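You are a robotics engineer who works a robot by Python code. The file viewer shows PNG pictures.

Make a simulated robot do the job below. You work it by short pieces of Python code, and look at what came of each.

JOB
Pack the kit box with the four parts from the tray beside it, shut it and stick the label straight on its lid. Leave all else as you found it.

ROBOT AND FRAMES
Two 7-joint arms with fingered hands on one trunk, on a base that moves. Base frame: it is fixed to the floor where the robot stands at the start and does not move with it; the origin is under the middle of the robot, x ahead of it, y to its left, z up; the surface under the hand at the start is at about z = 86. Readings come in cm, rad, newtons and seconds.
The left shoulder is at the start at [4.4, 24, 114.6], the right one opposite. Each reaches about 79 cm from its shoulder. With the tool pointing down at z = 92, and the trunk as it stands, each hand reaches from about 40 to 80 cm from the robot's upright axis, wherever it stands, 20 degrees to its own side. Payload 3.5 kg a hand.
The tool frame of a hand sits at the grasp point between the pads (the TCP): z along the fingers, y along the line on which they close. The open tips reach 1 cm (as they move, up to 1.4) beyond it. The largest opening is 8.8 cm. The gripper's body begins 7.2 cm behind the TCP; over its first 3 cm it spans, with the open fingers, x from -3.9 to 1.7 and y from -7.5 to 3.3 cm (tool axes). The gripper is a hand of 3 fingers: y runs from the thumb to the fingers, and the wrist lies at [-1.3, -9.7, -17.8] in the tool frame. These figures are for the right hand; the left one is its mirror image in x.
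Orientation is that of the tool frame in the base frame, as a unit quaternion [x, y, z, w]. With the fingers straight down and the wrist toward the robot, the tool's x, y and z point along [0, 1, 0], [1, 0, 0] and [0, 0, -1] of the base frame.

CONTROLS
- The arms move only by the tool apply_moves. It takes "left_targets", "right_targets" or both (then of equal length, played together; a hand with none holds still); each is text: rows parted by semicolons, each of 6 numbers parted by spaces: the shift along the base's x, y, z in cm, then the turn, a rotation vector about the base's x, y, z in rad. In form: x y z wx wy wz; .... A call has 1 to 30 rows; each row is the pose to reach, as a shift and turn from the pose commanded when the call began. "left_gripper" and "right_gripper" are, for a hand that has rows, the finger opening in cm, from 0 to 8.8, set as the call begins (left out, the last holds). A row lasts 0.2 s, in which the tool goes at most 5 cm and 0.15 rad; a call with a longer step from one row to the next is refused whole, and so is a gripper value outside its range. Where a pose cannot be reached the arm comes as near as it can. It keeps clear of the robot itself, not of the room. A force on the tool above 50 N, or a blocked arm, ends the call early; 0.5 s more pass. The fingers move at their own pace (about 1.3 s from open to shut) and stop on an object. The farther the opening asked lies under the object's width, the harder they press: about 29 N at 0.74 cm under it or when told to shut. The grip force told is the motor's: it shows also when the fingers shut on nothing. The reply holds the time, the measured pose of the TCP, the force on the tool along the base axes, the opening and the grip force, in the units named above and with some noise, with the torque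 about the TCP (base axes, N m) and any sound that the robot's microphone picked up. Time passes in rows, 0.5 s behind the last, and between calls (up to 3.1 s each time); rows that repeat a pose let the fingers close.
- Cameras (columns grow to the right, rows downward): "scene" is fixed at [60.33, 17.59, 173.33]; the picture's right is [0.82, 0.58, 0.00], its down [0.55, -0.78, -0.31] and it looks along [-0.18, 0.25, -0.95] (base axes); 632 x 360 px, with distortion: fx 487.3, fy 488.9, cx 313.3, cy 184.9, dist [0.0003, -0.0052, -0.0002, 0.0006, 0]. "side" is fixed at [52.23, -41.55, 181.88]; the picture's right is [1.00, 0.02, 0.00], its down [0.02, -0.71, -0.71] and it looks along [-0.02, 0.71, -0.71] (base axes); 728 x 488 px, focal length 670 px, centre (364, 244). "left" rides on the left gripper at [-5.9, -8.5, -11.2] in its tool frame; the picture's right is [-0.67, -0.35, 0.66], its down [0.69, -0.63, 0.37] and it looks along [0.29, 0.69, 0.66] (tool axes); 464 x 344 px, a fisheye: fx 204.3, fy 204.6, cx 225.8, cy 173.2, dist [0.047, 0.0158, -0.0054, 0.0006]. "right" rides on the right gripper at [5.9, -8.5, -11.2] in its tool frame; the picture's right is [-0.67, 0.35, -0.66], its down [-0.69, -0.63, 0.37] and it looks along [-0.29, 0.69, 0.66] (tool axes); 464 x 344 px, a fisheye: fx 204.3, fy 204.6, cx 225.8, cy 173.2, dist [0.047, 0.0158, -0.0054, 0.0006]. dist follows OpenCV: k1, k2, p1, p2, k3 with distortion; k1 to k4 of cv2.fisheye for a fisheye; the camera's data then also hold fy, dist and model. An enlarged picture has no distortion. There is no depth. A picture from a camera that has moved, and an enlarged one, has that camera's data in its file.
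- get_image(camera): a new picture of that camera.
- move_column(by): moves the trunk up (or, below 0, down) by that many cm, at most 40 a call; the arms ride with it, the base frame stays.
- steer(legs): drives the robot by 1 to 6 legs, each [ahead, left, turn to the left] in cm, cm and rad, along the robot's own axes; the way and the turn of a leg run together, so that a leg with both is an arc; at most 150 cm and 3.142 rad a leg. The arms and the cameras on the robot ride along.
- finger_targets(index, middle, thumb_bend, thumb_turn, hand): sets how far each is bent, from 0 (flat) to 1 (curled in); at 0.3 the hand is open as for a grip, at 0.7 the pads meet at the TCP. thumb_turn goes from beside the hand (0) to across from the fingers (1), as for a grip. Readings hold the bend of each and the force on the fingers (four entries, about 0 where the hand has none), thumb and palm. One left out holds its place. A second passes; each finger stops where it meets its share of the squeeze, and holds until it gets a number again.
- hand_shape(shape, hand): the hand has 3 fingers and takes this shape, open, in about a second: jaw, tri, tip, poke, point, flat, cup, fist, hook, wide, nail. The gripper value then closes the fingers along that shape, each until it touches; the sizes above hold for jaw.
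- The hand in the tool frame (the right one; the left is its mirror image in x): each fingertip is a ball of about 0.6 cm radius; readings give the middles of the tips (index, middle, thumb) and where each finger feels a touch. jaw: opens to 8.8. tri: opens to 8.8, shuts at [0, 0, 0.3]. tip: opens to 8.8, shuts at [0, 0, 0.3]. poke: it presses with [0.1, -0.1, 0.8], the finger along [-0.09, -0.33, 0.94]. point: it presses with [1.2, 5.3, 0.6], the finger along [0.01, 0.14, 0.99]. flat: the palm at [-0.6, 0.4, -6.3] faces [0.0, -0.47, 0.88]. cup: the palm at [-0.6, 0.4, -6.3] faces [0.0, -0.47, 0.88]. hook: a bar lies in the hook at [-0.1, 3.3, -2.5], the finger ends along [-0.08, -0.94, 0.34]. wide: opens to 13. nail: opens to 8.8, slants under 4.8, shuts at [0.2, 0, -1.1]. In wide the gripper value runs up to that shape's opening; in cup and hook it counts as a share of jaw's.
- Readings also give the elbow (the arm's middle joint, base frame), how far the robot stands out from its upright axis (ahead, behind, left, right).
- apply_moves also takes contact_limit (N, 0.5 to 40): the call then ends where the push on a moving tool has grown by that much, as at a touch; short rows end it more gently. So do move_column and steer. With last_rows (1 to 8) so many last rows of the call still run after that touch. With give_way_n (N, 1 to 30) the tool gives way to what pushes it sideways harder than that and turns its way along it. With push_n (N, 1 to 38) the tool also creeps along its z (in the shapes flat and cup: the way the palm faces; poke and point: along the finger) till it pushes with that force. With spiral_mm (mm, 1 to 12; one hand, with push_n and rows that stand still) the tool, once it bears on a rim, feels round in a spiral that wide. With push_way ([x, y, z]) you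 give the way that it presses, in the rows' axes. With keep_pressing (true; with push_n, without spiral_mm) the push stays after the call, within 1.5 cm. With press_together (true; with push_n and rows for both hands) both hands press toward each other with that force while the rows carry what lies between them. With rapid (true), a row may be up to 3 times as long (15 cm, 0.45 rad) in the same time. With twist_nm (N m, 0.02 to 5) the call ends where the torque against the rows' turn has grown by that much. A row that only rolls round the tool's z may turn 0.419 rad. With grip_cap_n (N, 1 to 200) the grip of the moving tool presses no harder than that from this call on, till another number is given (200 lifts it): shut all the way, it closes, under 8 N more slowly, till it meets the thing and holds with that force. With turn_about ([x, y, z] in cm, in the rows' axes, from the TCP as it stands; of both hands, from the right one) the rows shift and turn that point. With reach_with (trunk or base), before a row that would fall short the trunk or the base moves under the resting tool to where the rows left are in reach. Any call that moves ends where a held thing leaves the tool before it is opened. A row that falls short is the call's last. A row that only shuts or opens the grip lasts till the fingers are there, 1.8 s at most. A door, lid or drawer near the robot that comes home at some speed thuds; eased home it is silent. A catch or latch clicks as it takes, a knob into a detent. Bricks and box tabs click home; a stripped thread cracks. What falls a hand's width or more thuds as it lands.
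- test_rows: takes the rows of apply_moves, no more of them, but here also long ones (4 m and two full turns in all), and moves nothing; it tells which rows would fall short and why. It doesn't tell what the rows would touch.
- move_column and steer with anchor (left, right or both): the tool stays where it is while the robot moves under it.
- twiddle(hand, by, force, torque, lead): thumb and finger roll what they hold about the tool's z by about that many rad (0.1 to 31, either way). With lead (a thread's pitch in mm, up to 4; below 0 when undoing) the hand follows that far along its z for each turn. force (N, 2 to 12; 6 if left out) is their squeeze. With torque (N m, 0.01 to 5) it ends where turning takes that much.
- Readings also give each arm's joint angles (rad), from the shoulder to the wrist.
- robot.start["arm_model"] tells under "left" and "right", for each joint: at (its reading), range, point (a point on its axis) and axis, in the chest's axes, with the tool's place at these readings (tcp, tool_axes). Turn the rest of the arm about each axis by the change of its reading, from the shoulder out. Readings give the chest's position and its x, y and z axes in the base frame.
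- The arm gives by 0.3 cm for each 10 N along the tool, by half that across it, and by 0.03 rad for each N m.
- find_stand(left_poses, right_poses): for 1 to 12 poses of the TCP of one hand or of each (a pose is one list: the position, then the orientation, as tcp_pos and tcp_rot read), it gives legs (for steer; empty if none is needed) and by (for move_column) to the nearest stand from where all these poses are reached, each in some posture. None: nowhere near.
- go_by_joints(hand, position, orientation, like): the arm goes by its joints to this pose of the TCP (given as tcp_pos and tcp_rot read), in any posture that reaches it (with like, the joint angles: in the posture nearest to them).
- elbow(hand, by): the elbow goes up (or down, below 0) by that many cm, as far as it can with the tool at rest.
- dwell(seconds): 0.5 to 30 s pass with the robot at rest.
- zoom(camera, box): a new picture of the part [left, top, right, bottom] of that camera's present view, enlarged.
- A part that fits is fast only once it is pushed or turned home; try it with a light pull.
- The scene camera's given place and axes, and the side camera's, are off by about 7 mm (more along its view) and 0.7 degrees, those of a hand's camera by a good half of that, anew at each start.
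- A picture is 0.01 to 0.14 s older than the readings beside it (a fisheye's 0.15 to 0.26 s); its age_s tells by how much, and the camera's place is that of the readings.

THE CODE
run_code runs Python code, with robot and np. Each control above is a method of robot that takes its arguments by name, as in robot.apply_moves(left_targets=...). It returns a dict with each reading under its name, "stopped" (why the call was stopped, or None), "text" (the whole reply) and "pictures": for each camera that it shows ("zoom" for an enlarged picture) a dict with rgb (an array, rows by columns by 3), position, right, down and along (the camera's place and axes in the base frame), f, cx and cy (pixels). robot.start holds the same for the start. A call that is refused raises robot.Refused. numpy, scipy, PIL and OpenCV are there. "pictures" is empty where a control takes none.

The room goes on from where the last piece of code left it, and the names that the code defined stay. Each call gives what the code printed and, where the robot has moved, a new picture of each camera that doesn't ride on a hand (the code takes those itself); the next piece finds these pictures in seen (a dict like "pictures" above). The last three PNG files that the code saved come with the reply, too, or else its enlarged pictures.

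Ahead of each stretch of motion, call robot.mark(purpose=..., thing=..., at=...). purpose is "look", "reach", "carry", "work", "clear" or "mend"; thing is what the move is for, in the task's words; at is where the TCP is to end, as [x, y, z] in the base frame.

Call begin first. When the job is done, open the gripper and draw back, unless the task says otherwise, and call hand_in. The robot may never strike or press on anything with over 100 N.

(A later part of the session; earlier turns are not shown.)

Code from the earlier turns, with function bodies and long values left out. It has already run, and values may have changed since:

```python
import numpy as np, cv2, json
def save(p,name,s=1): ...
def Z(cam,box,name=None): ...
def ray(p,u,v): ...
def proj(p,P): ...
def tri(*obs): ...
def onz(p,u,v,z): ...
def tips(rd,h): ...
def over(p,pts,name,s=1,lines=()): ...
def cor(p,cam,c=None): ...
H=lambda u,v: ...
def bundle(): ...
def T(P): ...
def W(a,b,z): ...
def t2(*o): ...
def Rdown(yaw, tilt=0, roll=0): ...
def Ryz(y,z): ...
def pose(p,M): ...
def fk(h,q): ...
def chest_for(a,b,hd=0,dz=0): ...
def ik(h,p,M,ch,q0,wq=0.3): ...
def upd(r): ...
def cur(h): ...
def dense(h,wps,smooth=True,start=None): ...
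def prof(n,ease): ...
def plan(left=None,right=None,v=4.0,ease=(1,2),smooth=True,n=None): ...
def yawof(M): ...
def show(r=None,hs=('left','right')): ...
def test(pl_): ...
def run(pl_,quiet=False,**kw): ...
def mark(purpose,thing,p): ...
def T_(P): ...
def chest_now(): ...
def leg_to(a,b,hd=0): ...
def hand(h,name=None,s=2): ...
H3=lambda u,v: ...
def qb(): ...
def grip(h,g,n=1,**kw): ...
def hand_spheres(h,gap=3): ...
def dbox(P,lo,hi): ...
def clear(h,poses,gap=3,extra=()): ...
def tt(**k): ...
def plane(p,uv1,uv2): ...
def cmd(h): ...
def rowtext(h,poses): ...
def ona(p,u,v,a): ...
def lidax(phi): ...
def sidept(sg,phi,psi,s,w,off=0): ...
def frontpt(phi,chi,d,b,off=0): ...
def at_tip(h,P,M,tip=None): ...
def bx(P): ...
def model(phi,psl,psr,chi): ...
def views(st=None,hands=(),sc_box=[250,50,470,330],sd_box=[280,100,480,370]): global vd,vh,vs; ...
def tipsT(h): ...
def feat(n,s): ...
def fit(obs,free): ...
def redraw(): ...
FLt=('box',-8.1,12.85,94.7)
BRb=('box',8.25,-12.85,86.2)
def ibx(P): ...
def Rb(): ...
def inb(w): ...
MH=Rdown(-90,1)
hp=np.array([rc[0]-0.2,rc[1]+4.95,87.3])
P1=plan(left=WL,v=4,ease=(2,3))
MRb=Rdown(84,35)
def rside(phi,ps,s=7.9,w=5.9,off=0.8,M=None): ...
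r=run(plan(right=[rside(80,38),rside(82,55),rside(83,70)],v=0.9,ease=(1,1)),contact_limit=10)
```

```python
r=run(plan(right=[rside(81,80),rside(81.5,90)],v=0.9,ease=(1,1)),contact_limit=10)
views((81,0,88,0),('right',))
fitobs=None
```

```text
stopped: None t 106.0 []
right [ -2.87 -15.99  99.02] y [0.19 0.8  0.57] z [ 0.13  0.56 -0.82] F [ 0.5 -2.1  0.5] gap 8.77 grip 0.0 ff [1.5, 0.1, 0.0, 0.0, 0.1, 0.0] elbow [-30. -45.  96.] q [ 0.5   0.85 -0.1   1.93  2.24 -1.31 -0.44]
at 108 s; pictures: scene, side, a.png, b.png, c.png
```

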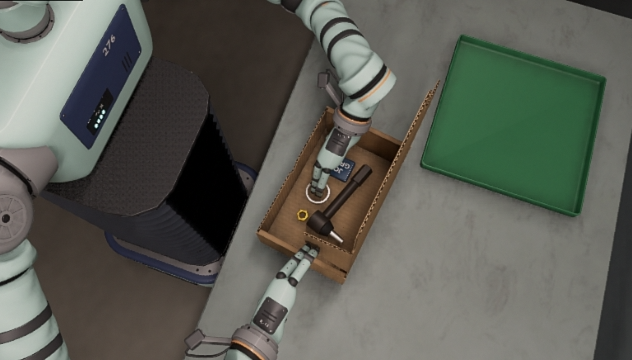

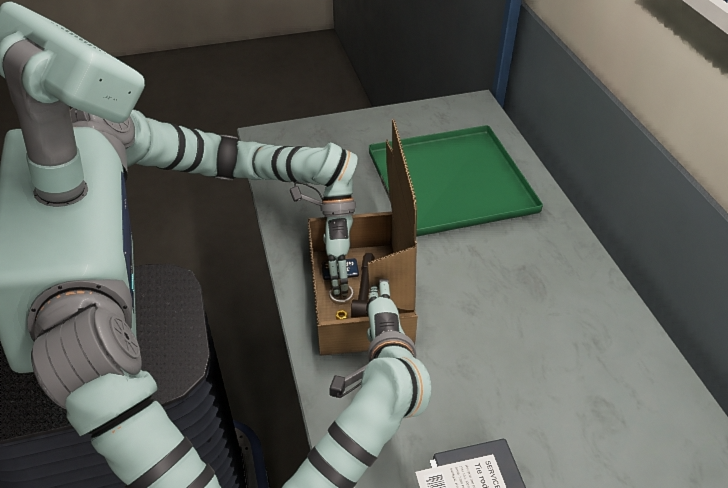

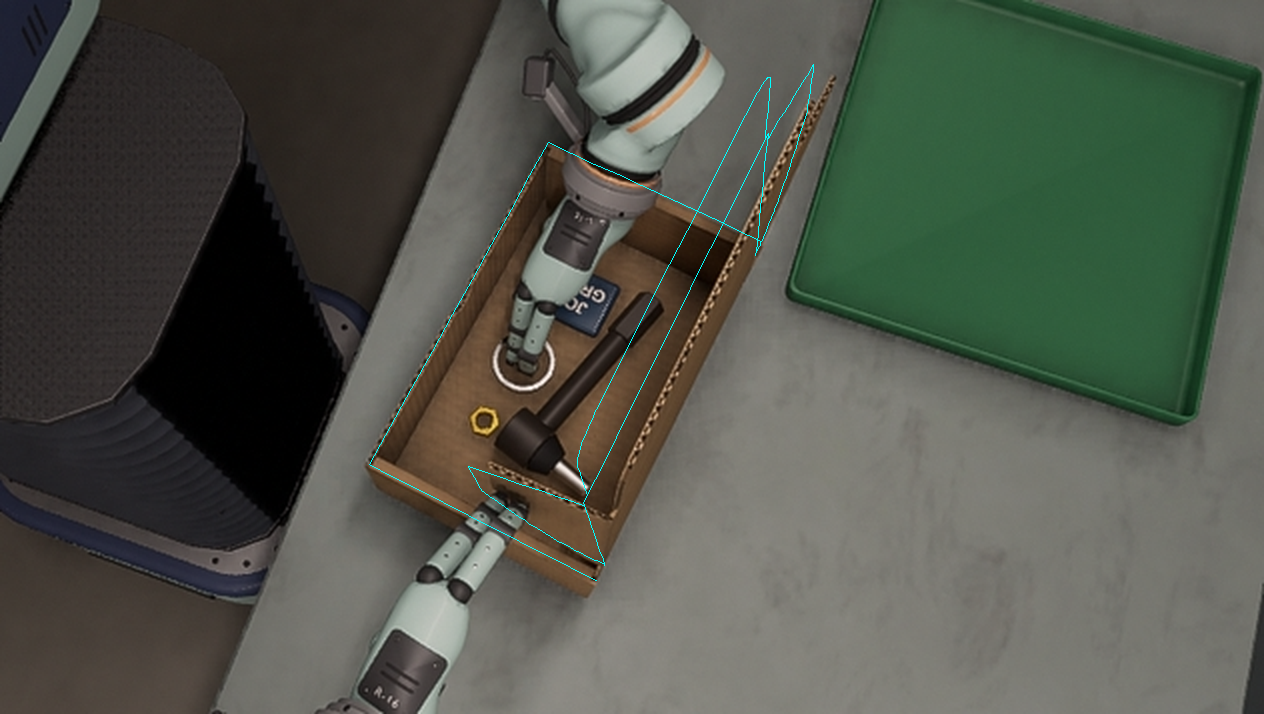

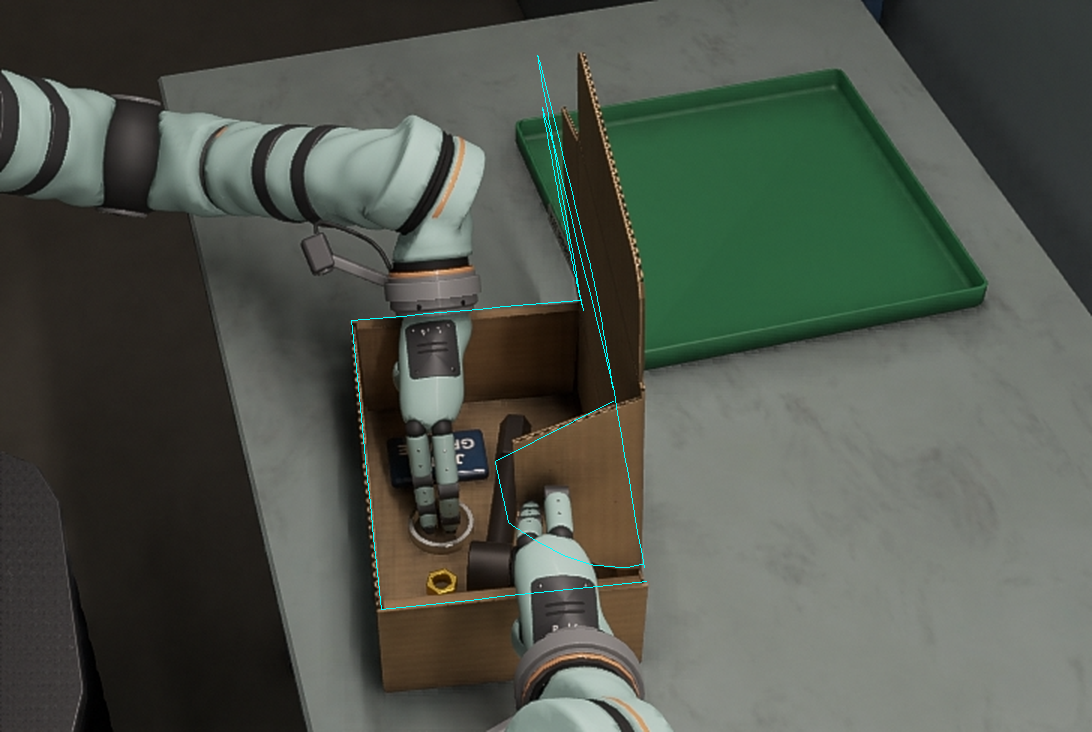

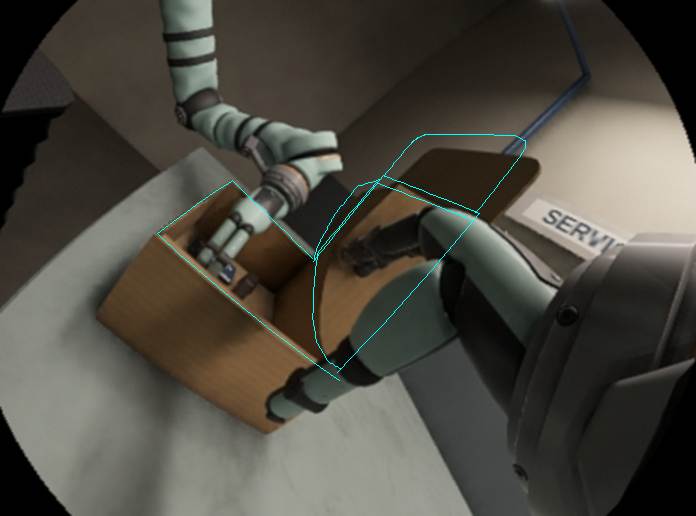

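```python
fit([(vs,2,(490,465),('R',12.6,7.3)),(vs,2,(611,516),('R',15.2,0.1)),(vs,2,(833,77),('L',12.6,7.3)),
(vd,1.5,(514,441),('R',12.6,7.3)),(vd,1.5,(641,396),('R',15.2,0.1)),(vd,1.5,(564,108),('L',12.6,7.3))],['phi','psr','psl'])
print(ibx(tipsT('right')[0]))
MP=Rdown(90,6)
WR=[inb(at_tip('right',(0.3,-15.3,101),Rdown(85,30))),inb(at_tip('right',(-3.6,-14,98.5),Rdown(89,12))),inb(at_tip('right',(-4.4,-12.45,96.2),MP))]
P1=plan(right=WR,v=2.5,ease=(1,2));test(P1)
mark('reach','kit box (hold it down)',inb(at_tip('right',(-4.4,-12.45,95.3),MP))[0])
r=run(P1);print([ibx(t).round(2) for t in tipsT('right')])
views((88,0,70,0),('right',))
```

```text
{'da': -1.63, 'db': 0.8, 'yaw': -7.83, 'phi': 86.73, 'psl': -1.39, 'psr': 92.18, 'chi': -3.12} res [0.7, -0.4, -0.6, 1.0, 1.7, -2.2, 0.4, 0.7, -0.2, 0.2, -0.6, -2.3]
[  0.97241547 -12.66658364 101.7       ]
{'right': 8} every row is in reach
right fingertips at the last pose, as now bent (base frame): [[47.0, 27.3, 96.2], [48.4, 27.4, 96.1], [49.0, 17.5, 95.2]]
stopped: None t 112.7 []
right [ -7.93 -15.83  95.55] y [0.13 0.99 0.11] z [ 0.02  0.1  -0.99] F [ 0.2  0.3 -0.8] gap 8.54 grip 0.2 ff [0.1, 0.0, 0.0, 0.0, 0.0, 0.1] elbow [-27. -47. 104.] q [ 0.7   1.07 -0.4   2.12  2.09 -1.48 -0.08]
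[array([ -4.49, -12.29,  95.82]), array([ -3.13, -12.28,  95.79]), array([ -4.03, -22.28,  94.88])]
at 115 s; pictures: scene, side, a.png, b.png, c.png
```

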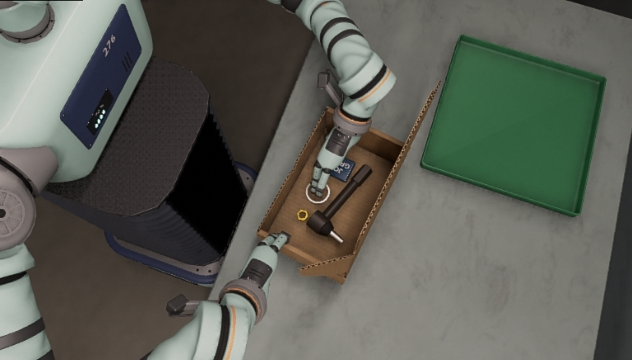

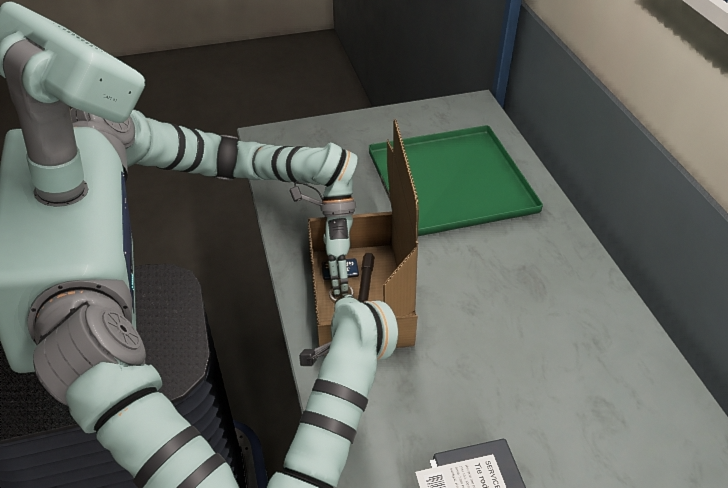

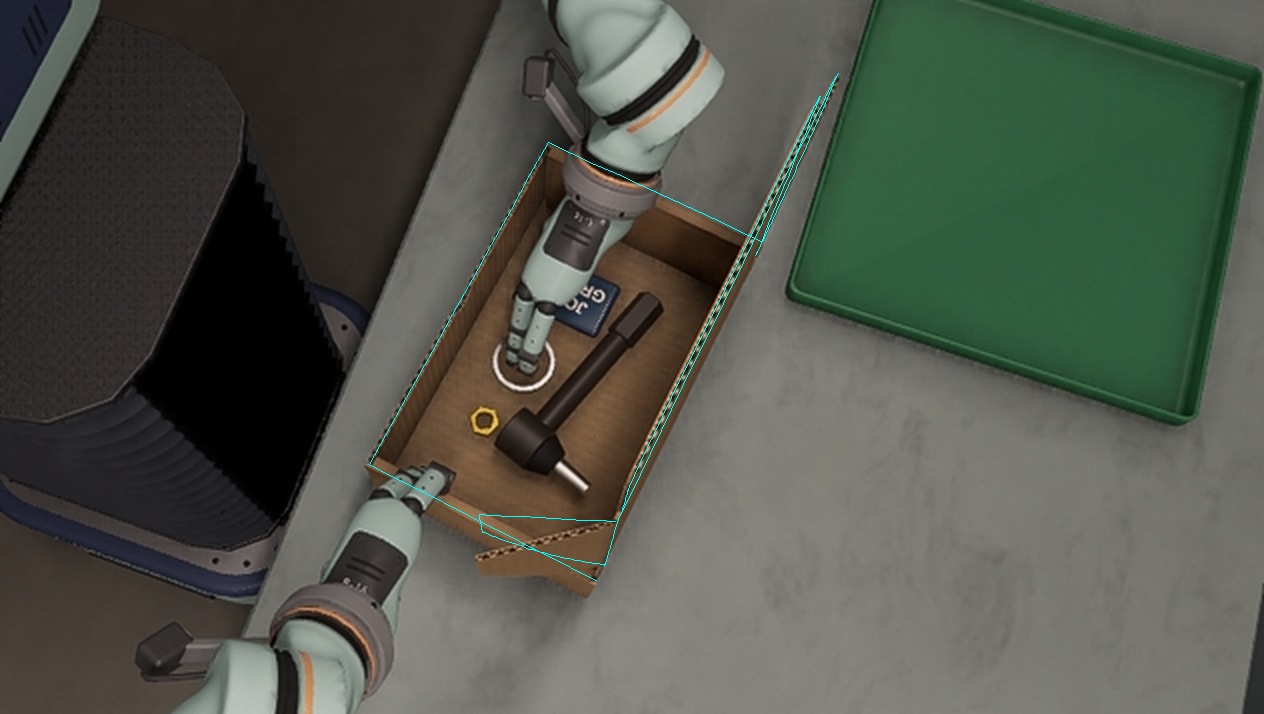

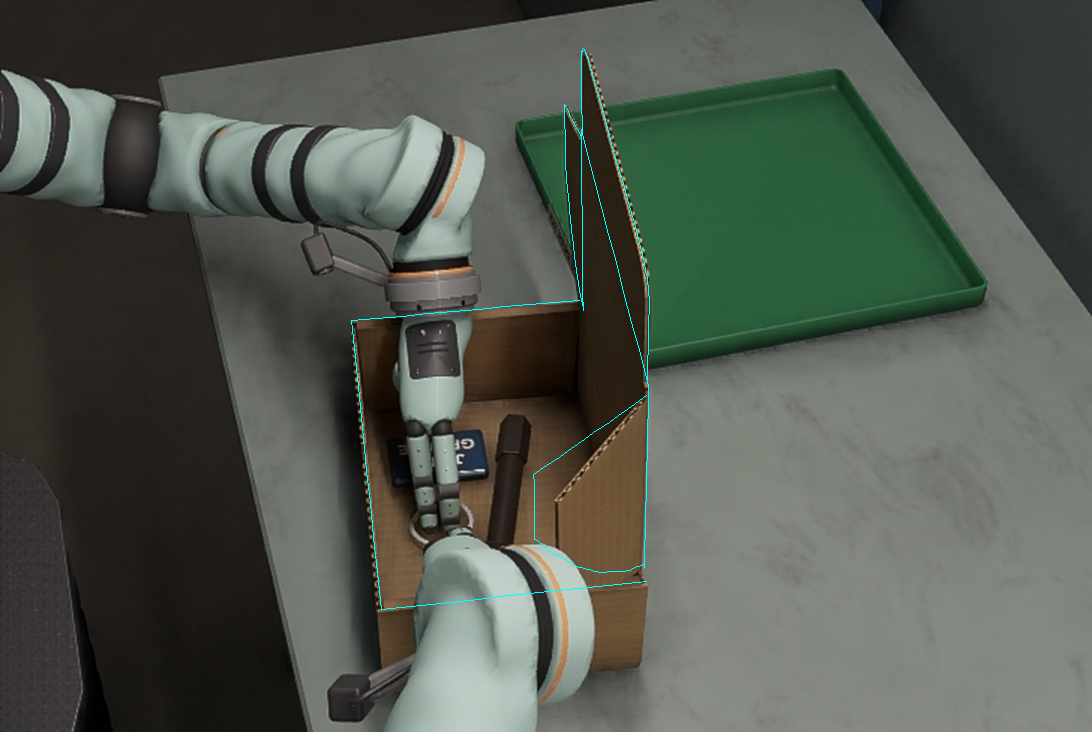

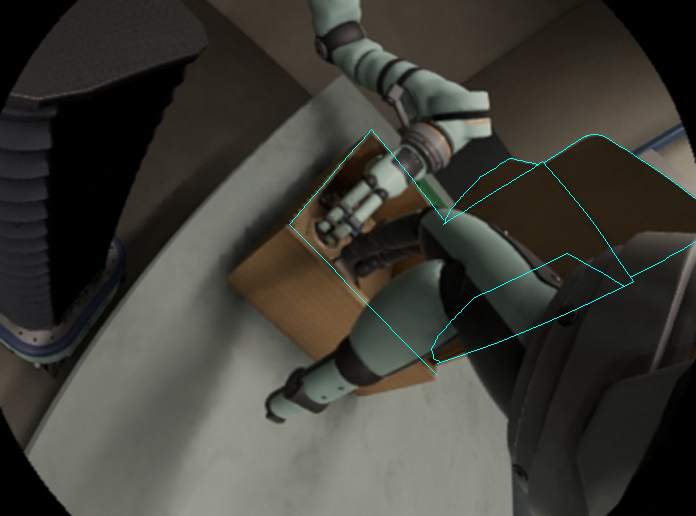

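```python
mark('work','kit box (hold it down)',inb(at_tip('right',(-4.4,-12.45,95.3),MP))[0])
r=run(plan(right=[inb(at_tip('right',(-4.4,-12.5,95.2),MP))],v=0.5,ease=(0,1)),contact_limit=3)
r=upd(robot.apply_moves(right_targets='; '.join(['0 0 0 0 0 0']*4),push_n=16,push_way=[0,0,-1],keep_pressing=True));show(r)
print([ibx(t).round(2) for t in tipsT('right')])
zq=Z('right',[130,110,290,250],'c.png')
MLb=Rdown(-78,35)
def lside(phi,ps,s=7.6,w=5.9,off=0.8,M=None): return inb(at_tip('left',sidept(1,phi,ps,s,w,off),MLb if M is None else M))
WL=[inb((hp+[0,0,7],MH)),inb((hp+[0,2,11],Rdown(-90,4))),inb(at_tip('left',(1.5,22,103),Rdown(-80,25))),inb(at_tip('left',(10.2,22.3,102.5),MLb)),lside(88,0,off=2.2)]
P1=plan(left=WL,v=4,ease=(2,3));clear('left',[(ibx(p),Rb().T@M) for p,M in P1['left']],8.8);test(P1)
```

```text
stopped: None t 115.9 []
right [ -7.82 -15.81  94.98] y [0.13 0.99 0.1 ] z [ 0.01  0.1  -0.99] F [ 1.  -0.7  1.1] gap 8.54 grip 0.1 ff [0.0, 1.3, 0.0, 0.1, 0.0, 0.0] elbow [-27. -47. 103.] q [ 0.69  1.06 -0.41  2.11  2.08 -1.48 -0.09]
stopped: None t 117.3 []
left [-4.51  6.06 87.13] y [-0.13 -0.99  0.03] z [ 0.   -0.03 -1.  ] F [-1.   1.4 18.4] gap 7.8 grip 0.0 ff [0.1, 10.5, 0.0, 0.1, 8.0, 0.0] elbow [-21.  36.  96.] q [ 0.82  0.57 -0.57  1.78  1.9  -1.75 -0.21]
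right [ -7.7  -15.49  93.92] y [0.13 0.99 0.11] z [ 0.02  0.11 -0.99] F [1.9 5.5 4.6] gap 8.63 grip 0.1 ff [3.9, 2.8, 0.0, 0.1, 0.0, 0.0] elbow [-27. -47. 102.] q [ 0.67  1.04 -0.41  2.1   2.06 -1.46 -0.11]
[array([ -4.26, -11.81,  94.33]), array([ -2.94, -11.76,  94.24]), array([ -3.84, -21.91,  93.24])]
{'lid': (5.5, 'row', 14, 'sph', 0), 'flaps': (0.1, 'row', 14, 'sph', 3), 'front': (2.3, 'row', 0, 'sph', 7), 'Lw': (1.5, 'row', 2, 'sph', 2), 'Rw': (10.7, 'row', 1, 'sph', 3)}
{'left': 15} every row is in reach
left fingertips at the last pose, as now bent (base frame): [[56.9, 59.0, 102.3], [58.3, 59.4, 102.3], [54.5, 66.9, 96.9]]
at 118 s; pictures: scene, side, c.png
```

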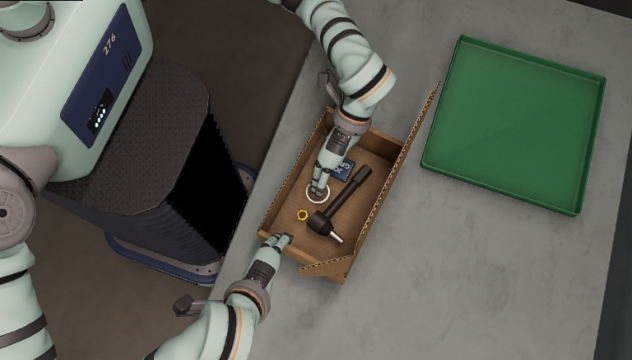

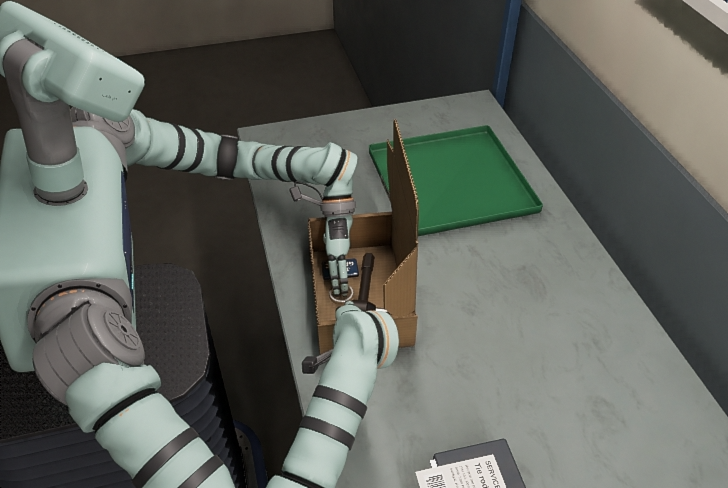

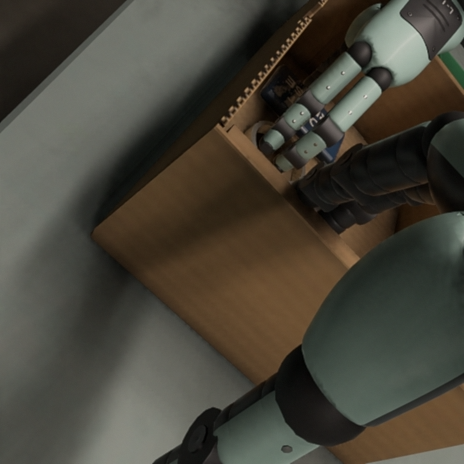

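```python
MP=Rdown(90,8)
mark('mend','kit box (hold it down)',bx((-5,-12.45,92.6)))
r=run(plan(right=[inb(((-4.7,-13.5,93.6),MP)),inb(((-5,-12.45,92.7),MP))],v=2,ease=(0,1)),right_gripper=5.5)
r=grip('right',0,1);print([ibx(t).round(2) for t in tipsT('right')])
r=upd(robot.apply_moves(right_targets='; '.join(['0 0 0 0 0 0']*3),push_n=10,push_way=[0,0,-1],keep_pressing=True));show(r)
print([ibx(t).round(2) for t in tipsT('right')])
views((88,0,52,0),('right',))
```

```text
stopped: None t 119.6 []
right [ -8.47 -10.78  92.64] y [0.14 0.98 0.14] z [ 0.02  0.14 -0.99] F [ 0.8 -0.8  0.1] gap 5.85 grip 10.0 ff [0.1, 0.1, 0.0, 0.0, 0.0, 0.0] elbow [-25. -45. 100.] q [ 0.71  0.94 -0.51  2.14  1.9  -1.41 -0.01]
stopped: None t 121.8 []
right [ -8.44 -10.7   92.58] y [0.14 0.98 0.14] z [ 0.02  0.13 -0.99] F [0.  2.9 0.2] gap 0.38 grip 21.1 ff [0.9, 2.1, 0.0, 0.1, 0.8, 0.0] elbow [-25. -45. 101.] q [ 0.71  0.94 -0.51  2.14  1.9  -1.41 -0.01]
[array([ -5.71, -11.69,  92.24]), array([ -4.25, -11.67,  92.12]), array([ -5.27, -13.76,  92.07])]
stopped: None t 122.7 []
left [-4.54  6.   87.11] y [-0.14 -0.99  0.03] z [ 0.   -0.03 -1.  ] F [-0.5  1.3 17.4] gap 7.77 grip 0.2 ff [0.0, 10.7, 0.1, 0.1, 6.9, 0.0] elbow [-21.  36.  96.] q [ 0.82  0.57 -0.57  1.78  1.9  -1.75 -0.21]
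right [ -8.21 -10.82  92.5 ] y [0.14 0.98 0.14] z [ 0.02  0.13 -0.99] F [-0.3 -1.8  9.6] gap 0.19 grip 29.2 ff [20.5, 9.1, 0.0, 0.0, 30.8, 0.0] elbow [-25. -45. 100.] q [ 0.71  0.93 -0.51  2.13  1.89 -1.41 -0.02]
[array([ -5.4 , -11.97,  92.23]), array([ -4.1 , -11.93,  92.27]), array([ -5.02, -13.45,  92.14])]
at 124 s; pictures: scene, side, a.png, b.png, c.png
```

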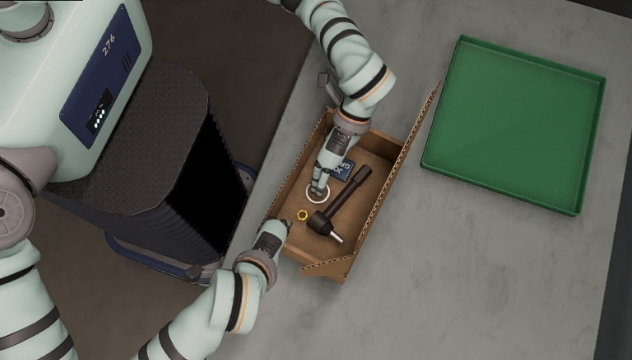

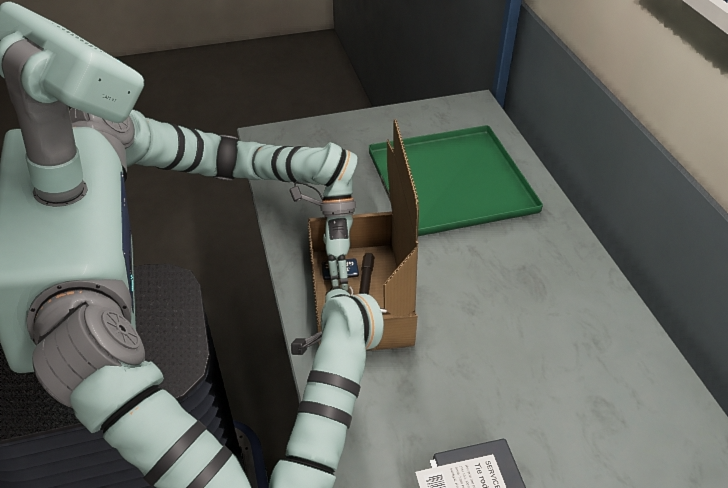

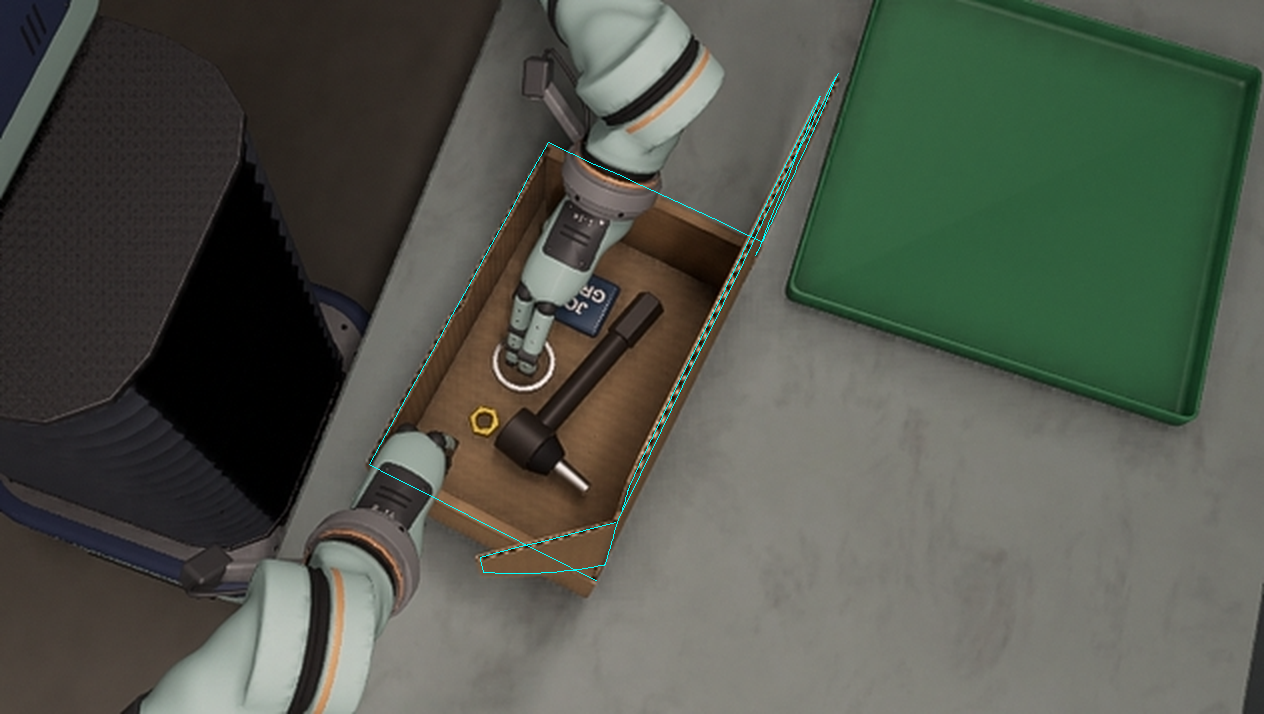

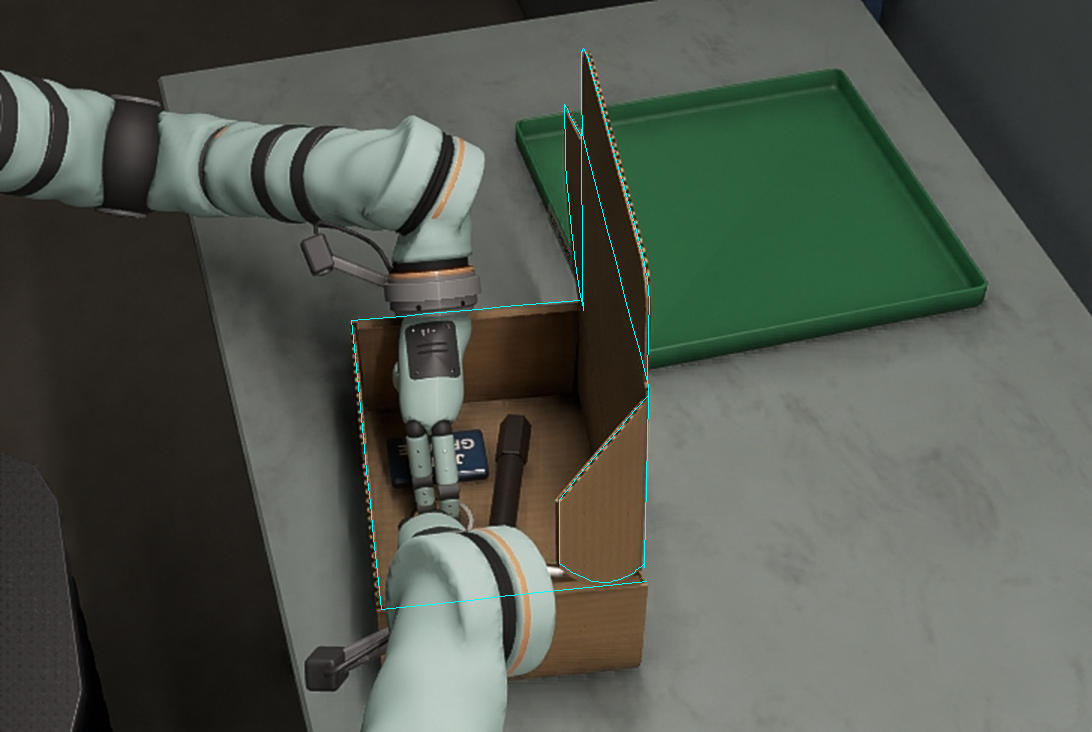

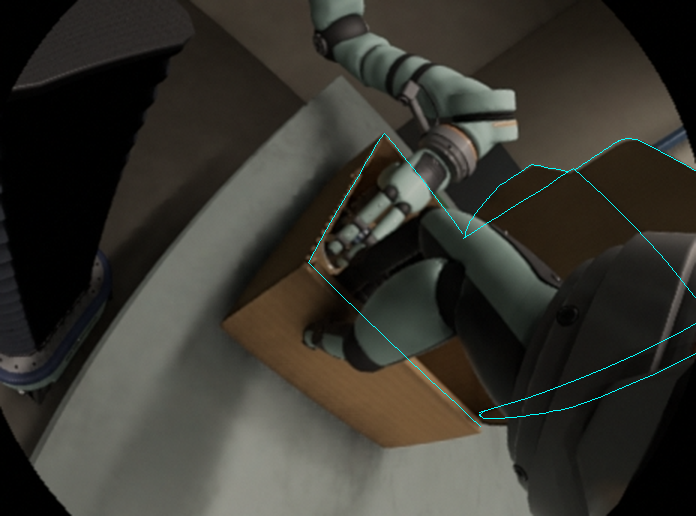

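```python
WL=[inb((hp+[0,0,7],MH)),inb((hp+[0,2,11],Rdown(-90,4))),inb(at_tip('left',(1.5,22.3,103),Rdown(-80,25))),inb(at_tip('left',(10.4,22.5,102.5),MLb)),lside(88,0,off=2.4)]
mark('reach','left side flap of the kit box lid',WL[-1][0])
r=run(plan(left=WL,v=4,ease=(2,3)));show(None,('right',));print([ibx(t).round(2) for t in tipsT('left')])
mark('work','left side flap of the kit box lid',lside(86,90)[0])
r=run(plan(left=[lside(88,0,off=1.1),lside(84,10,off=1),lside(81,22),lside(81,38),lside(82,52)],v=0.9,ease=(1,1)),contact_limit=8);show(None,('right',));print([ibx(t).round(2) for t in tipsT('left')])
views((82,50,52,0),('left',))
```

```text
stopped: None t 128.7 []
left [11.26 21.08 99.64] y [ 0.06 -0.82  0.56] z [ 0.04 -0.56 -0.83] F [-0.2 -0.   0.4] gap 8.77 grip 0.1 ff [0.0, 0.1, 0.0, 0.1, 0.0, 0.0] elbow [-17.  37. 103.] q [ 1.03  0.66 -0.09  0.95  2.5  -1.97 -0.62]
right [ -8.19 -10.81  92.48] y [0.14 0.98 0.14] z [ 0.02  0.13 -0.99] F [-2.4 -1.9 10. ] gap 0.19 grip 28.9 ff [20.3, 9.3, 0.0, 0.1, 31.3, 0.0] elbow [-25. -45. 101.] q [ 0.7   0.94 -0.51  2.14  1.89 -1.4  -0.01]
[array([ 10.31,  17.56, 102.29]), array([ 11.77,  17.79, 102.17]), array([ 9.21, 25.82, 96.73])]
stopped: None t 132.3 []
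left [ 3.75 20.47 98.92] y [ 0.07 -0.82  0.57] z [ 0.04 -0.57 -0.82] F [ 1.9  2.7 -0.2] gap 8.5 grip 0.1 ff [2.5, 0.0, 0.0, 0.0, 0.0, 0.0] elbow [-23.  41.  98.] q [ 0.74  0.71 -0.03  1.45  2.48 -1.81 -0.5 ]
right [ -8.17 -10.78  92.46] y [0.14 0.98 0.14] z [ 0.02  0.14 -0.99] F [-2.  -1.5  9.8] gap 0.19 grip 29.2 ff [19.7, 10.3, 0.1, 0.0, 31.6, 0.0] elbow [-25. -45. 101.] q [ 0.7   0.94 -0.51  2.14  1.89 -1.41 -0.01]
[array([  2.93,  16.06, 101.58]), array([  4.46,  16.22, 101.51]), array([ 1.82, 24.14, 95.95])]
at 132 s; pictures: scene, side, a.png, b.png, c.png
```

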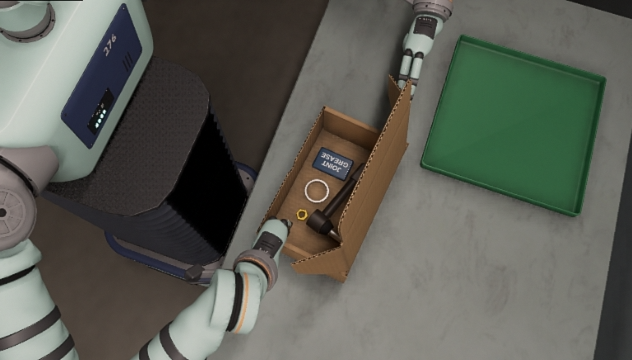

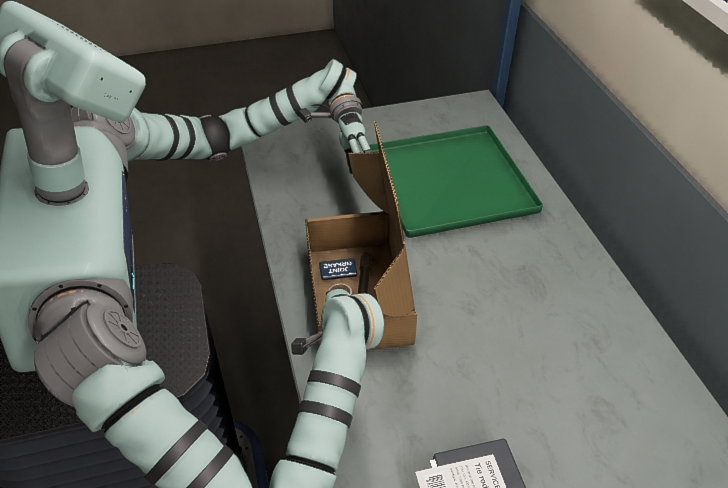

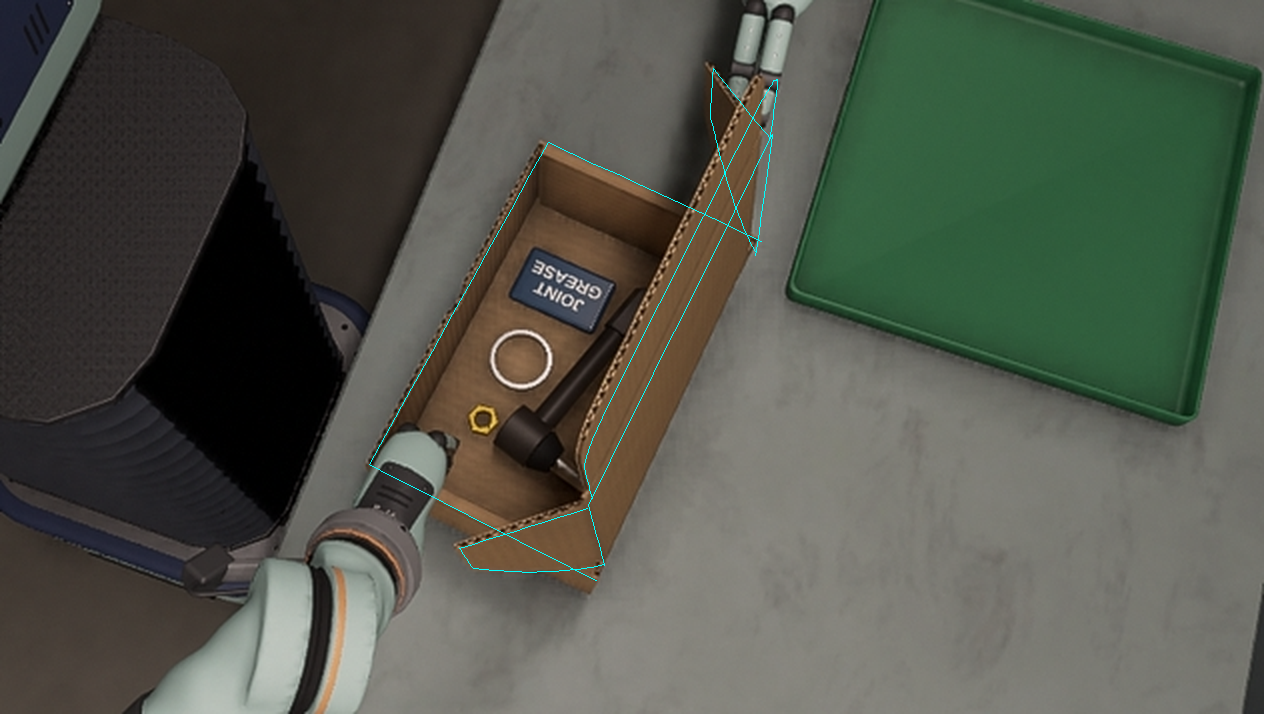

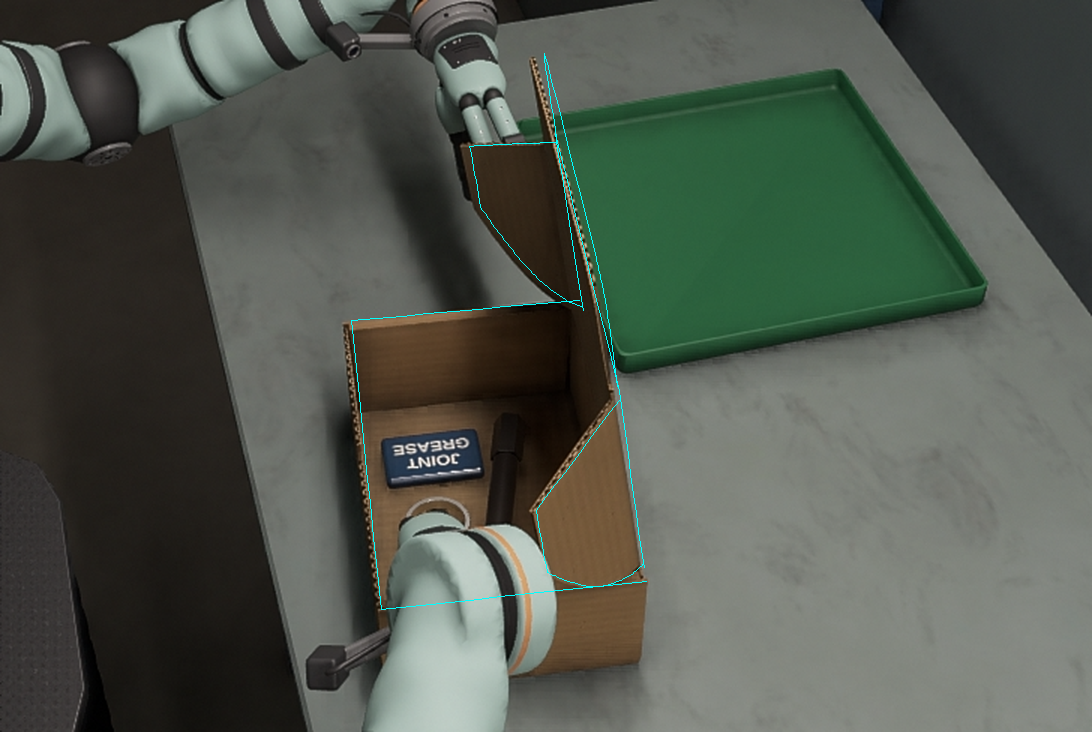

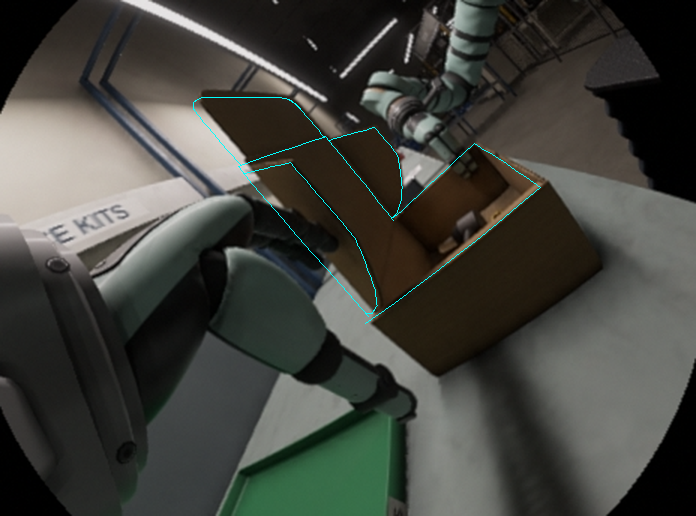

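```python
fit([(vs,2,(543,141),FLt),(vs,2,(707,63),('L',12.6,7.3)),(vs,2,(456,545),('R',12.6,7.3)),(vs,2,(583,501),('R',15.2,0.1)),(vs,2,(591,592),BRb),
(vd,1.5,(343,324),FLt),(vd,1.5,(639,663),BRb),(vd,1.5,(461,145),('L',12.6,7.3)),(vd,1.5,(532,513),('R',12.6,7.3)),(vd,1.5,(611,400),('R',15.2,0.1))],['da','db','yaw','phi','psr','psl'])
r=run(plan(left=[lside(82,62,s=7.8,w=5.6),lside(84,78,s=8.4,w=5.2),lside(86,94,s=9,w=4.8)],v=0.9,ease=(1,1)),contact_limit=8);show(None,('right',));print([ibx(t).round(2) for t in tipsT('left')])
views((86,90,52,0),('left',))
```

```text
{'da': -1.91, 'db': 0.91, 'yaw': -6.89, 'phi': 80.81, 'psl': 47.12, 'psr': 51.57, 'chi': -3.12} res [-0.8, -0.3, -0.1, -0.8, 0.1, 0.6, -0.6, 0.8, -0.6, 0.6, 0.7, -1.2, 0.3, -0.7, -0.1, 0.1, -0.2, -0.8, 0.1, 0.1]
stopped: None t 134.7 []
left [  2.33  16.82 100.49] y [ 0.07 -0.82  0.57] z [ 0.05 -0.57 -0.82] F [ 1.   3.  -1.2] gap 8.05 grip 0.0 ff [0.3, 2.5, 0.0, 0.0, 0.1, 0.1] elbow [-23.  41.  97.] q [ 0.73  0.69 -0.05  1.59  2.4  -1.71 -0.42]
right [ -8.17 -10.79  92.45] y [0.14 0.98 0.14] z [ 0.02  0.14 -0.99] F [-2.9 -2.3  9.9] gap 0.19 grip 28.6 ff [19.3, 9.9, 0.1, 0.0, 31.9, 0.0] elbow [-25. -45. 101.] q [ 0.7   0.94 -0.51  2.14  1.89 -1.41 -0.02]
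[array([  2.54,  12.58, 102.51]), array([  4.11,  12.39, 102.88]), array([ 1.53, 20.25, 97.53])]
at 135 s; pictures: scene, side, a.png, b.png, c.png
```

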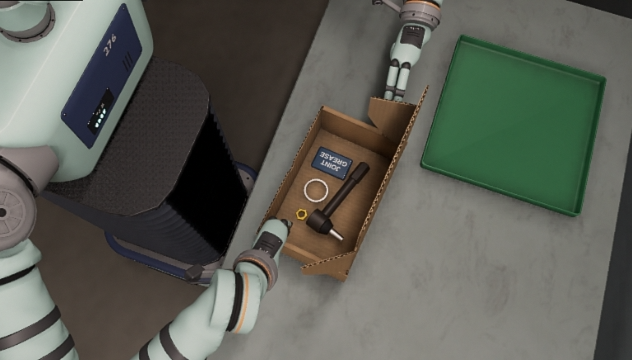

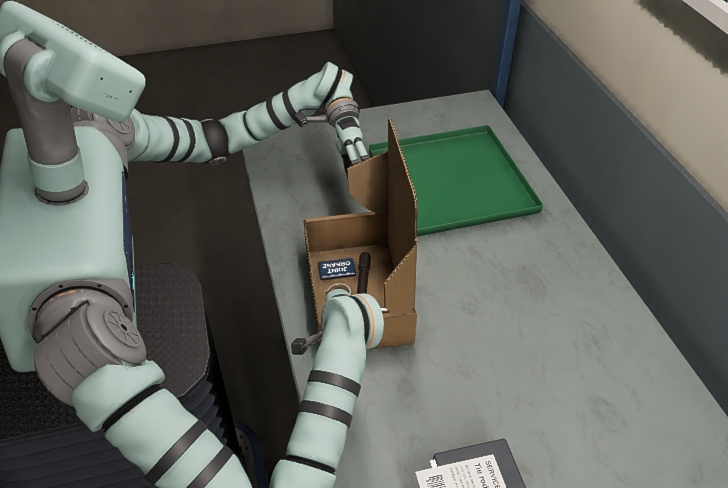

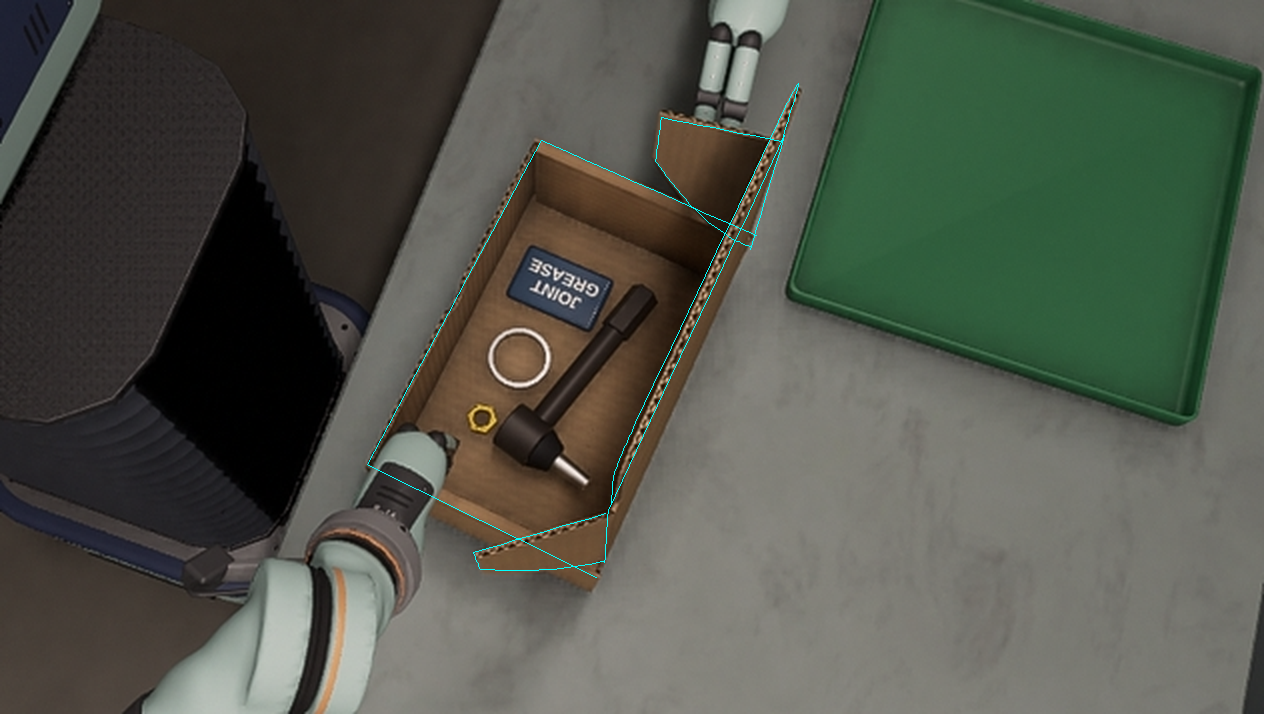

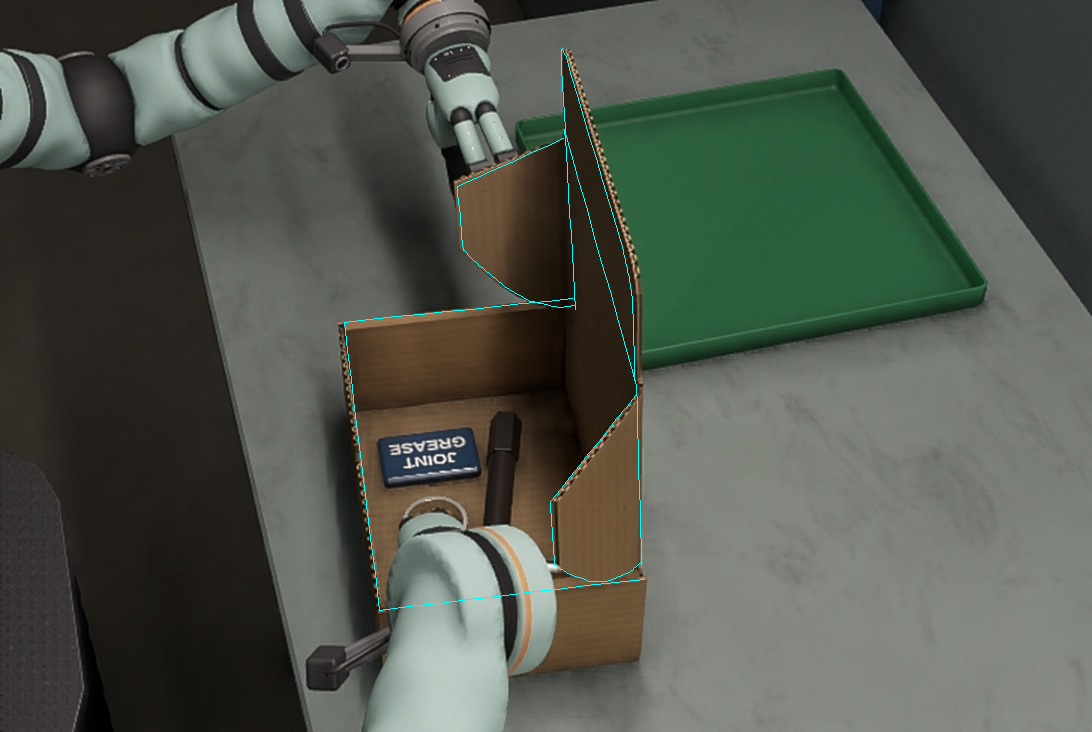

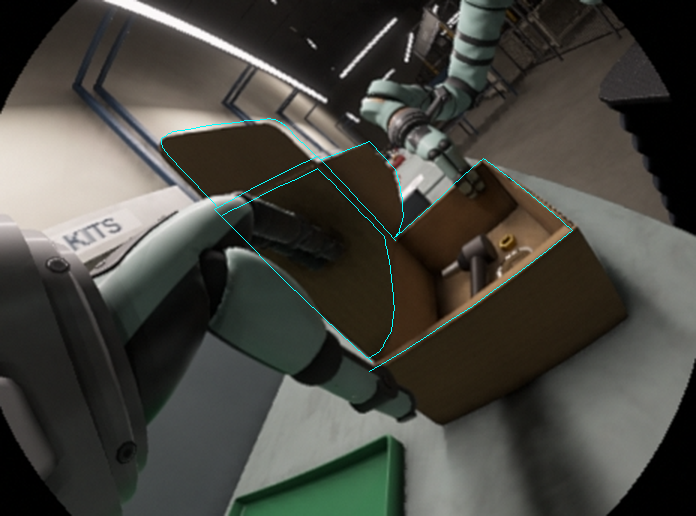

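```python
MID={'left':np.array([0.21,4.98,0.22]),'right':np.array([-0.17,4.97,0.23])}
ML2=Rdown(-83,35);MR2=Rdown(83,35)
def fl(h,phi,b,s=11.8,w=3.4):
    sg=1 if h=='left' else -1
    P=sidept(sg,phi,90,s,w);P[1]=sg*b
    return inb(at_tip(h,P,ML2 if sg>0 else MR2,MID[h]))
def rt(P,M): return inb(at_tip('right',P,M,MID['right']))
pR,MRc=cur('right')
mark('clear','kit box wall',pR+[0,0,4.5])
PR=[(pR+[0,0,dz],MRc) for dz in (0.05,0.05,0.6,2,3.6,4.5)]
PL=plan(left=[fl('left',87,13.0,s=10.4,w=4),fl('left',87.5,13.5)],n=6)['left']
r=run({'left':PL,'right':PR},right_gripper=3.5)
WR=[rt((-4,-14.5,100),Rdown(88,18)),rt((-1.2,-19.3,104),Rdown(84,30)),rt((3.8,-18.3,106),MR2),fl('right',87.5,15.5)]
mark('reach','right side flap of the kit box lid',WR[-1][0])
r=run(plan(right=WR,v=3,ease=(1,2)),right_gripper=8.8);show(None,('left',))
print([ibx(t).round(2) for t in tipsT('left')],[ibx(t).round(2) for t in tipsT('right')])
views((87.5,70,52,0),('left','right'))
```

```text
stopped: None t 137.7 []
left [  3.95  18.23 103.29] y [-0.   -0.82  0.58] z [-0.   -0.58 -0.82] F [-0.4  1.2  0.3] gap 8.72 grip 0.1 ff [1.1, 0.0, 0.0, 0.0, 0.1, 0.0] elbow [-21.  41. 100.] q [ 0.86  0.74 -0.09  1.44  2.56 -1.84 -0.43]
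right [ -8.18 -10.83  96.92] y [0.14 0.98 0.14] z [ 0.02  0.14 -0.99] F [ 0.2  0.2 -1. ] gap 3.53 grip 0.0 ff [0.0, 0.0, 0.1, 0.0, 0.0, 0.1] elbow [-24. -45. 103.] q [ 0.82  1.   -0.49  2.17  2.   -1.43  0.08]
stopped: None t 140.0 []
right [ -0.64 -19.25 103.47] y [0.2  0.8  0.57] z [ 0.13  0.56 -0.82] F [ 0.1  0.2 -0.2] gap 8.73 grip 0.1 ff [0.4, 0.0, 0.1, 0.0, 0.0, 0.0] elbow [-28. -47. 101.] q [ 0.6   0.99 -0.09  1.84  2.41 -1.34 -0.44]
left [  3.95  18.19 103.27] y [-0.   -0.82  0.58] z [-0.   -0.58 -0.82] F [0.6 1.7 0.5] gap 8.72 grip 0.1 ff [1.4, 0.0, 0.0, 0.1, 0.1, 0.0] elbow [-21.  41. 100.] q [ 0.86  0.74 -0.09  1.44  2.56 -1.84 -0.43]
[array([  3.71,  13.7 , 106.02]), array([  5.06,  13.75, 105.93]), array([  3.32,  21.84, 100.28])] [array([  3.64, -15.67, 105.99]), array([  5.08, -15.7 , 105.96]), array([  3.22, -23.93, 100.52])]
at 140 s; pictures: scene, side, a.png, b.png, c.png
```

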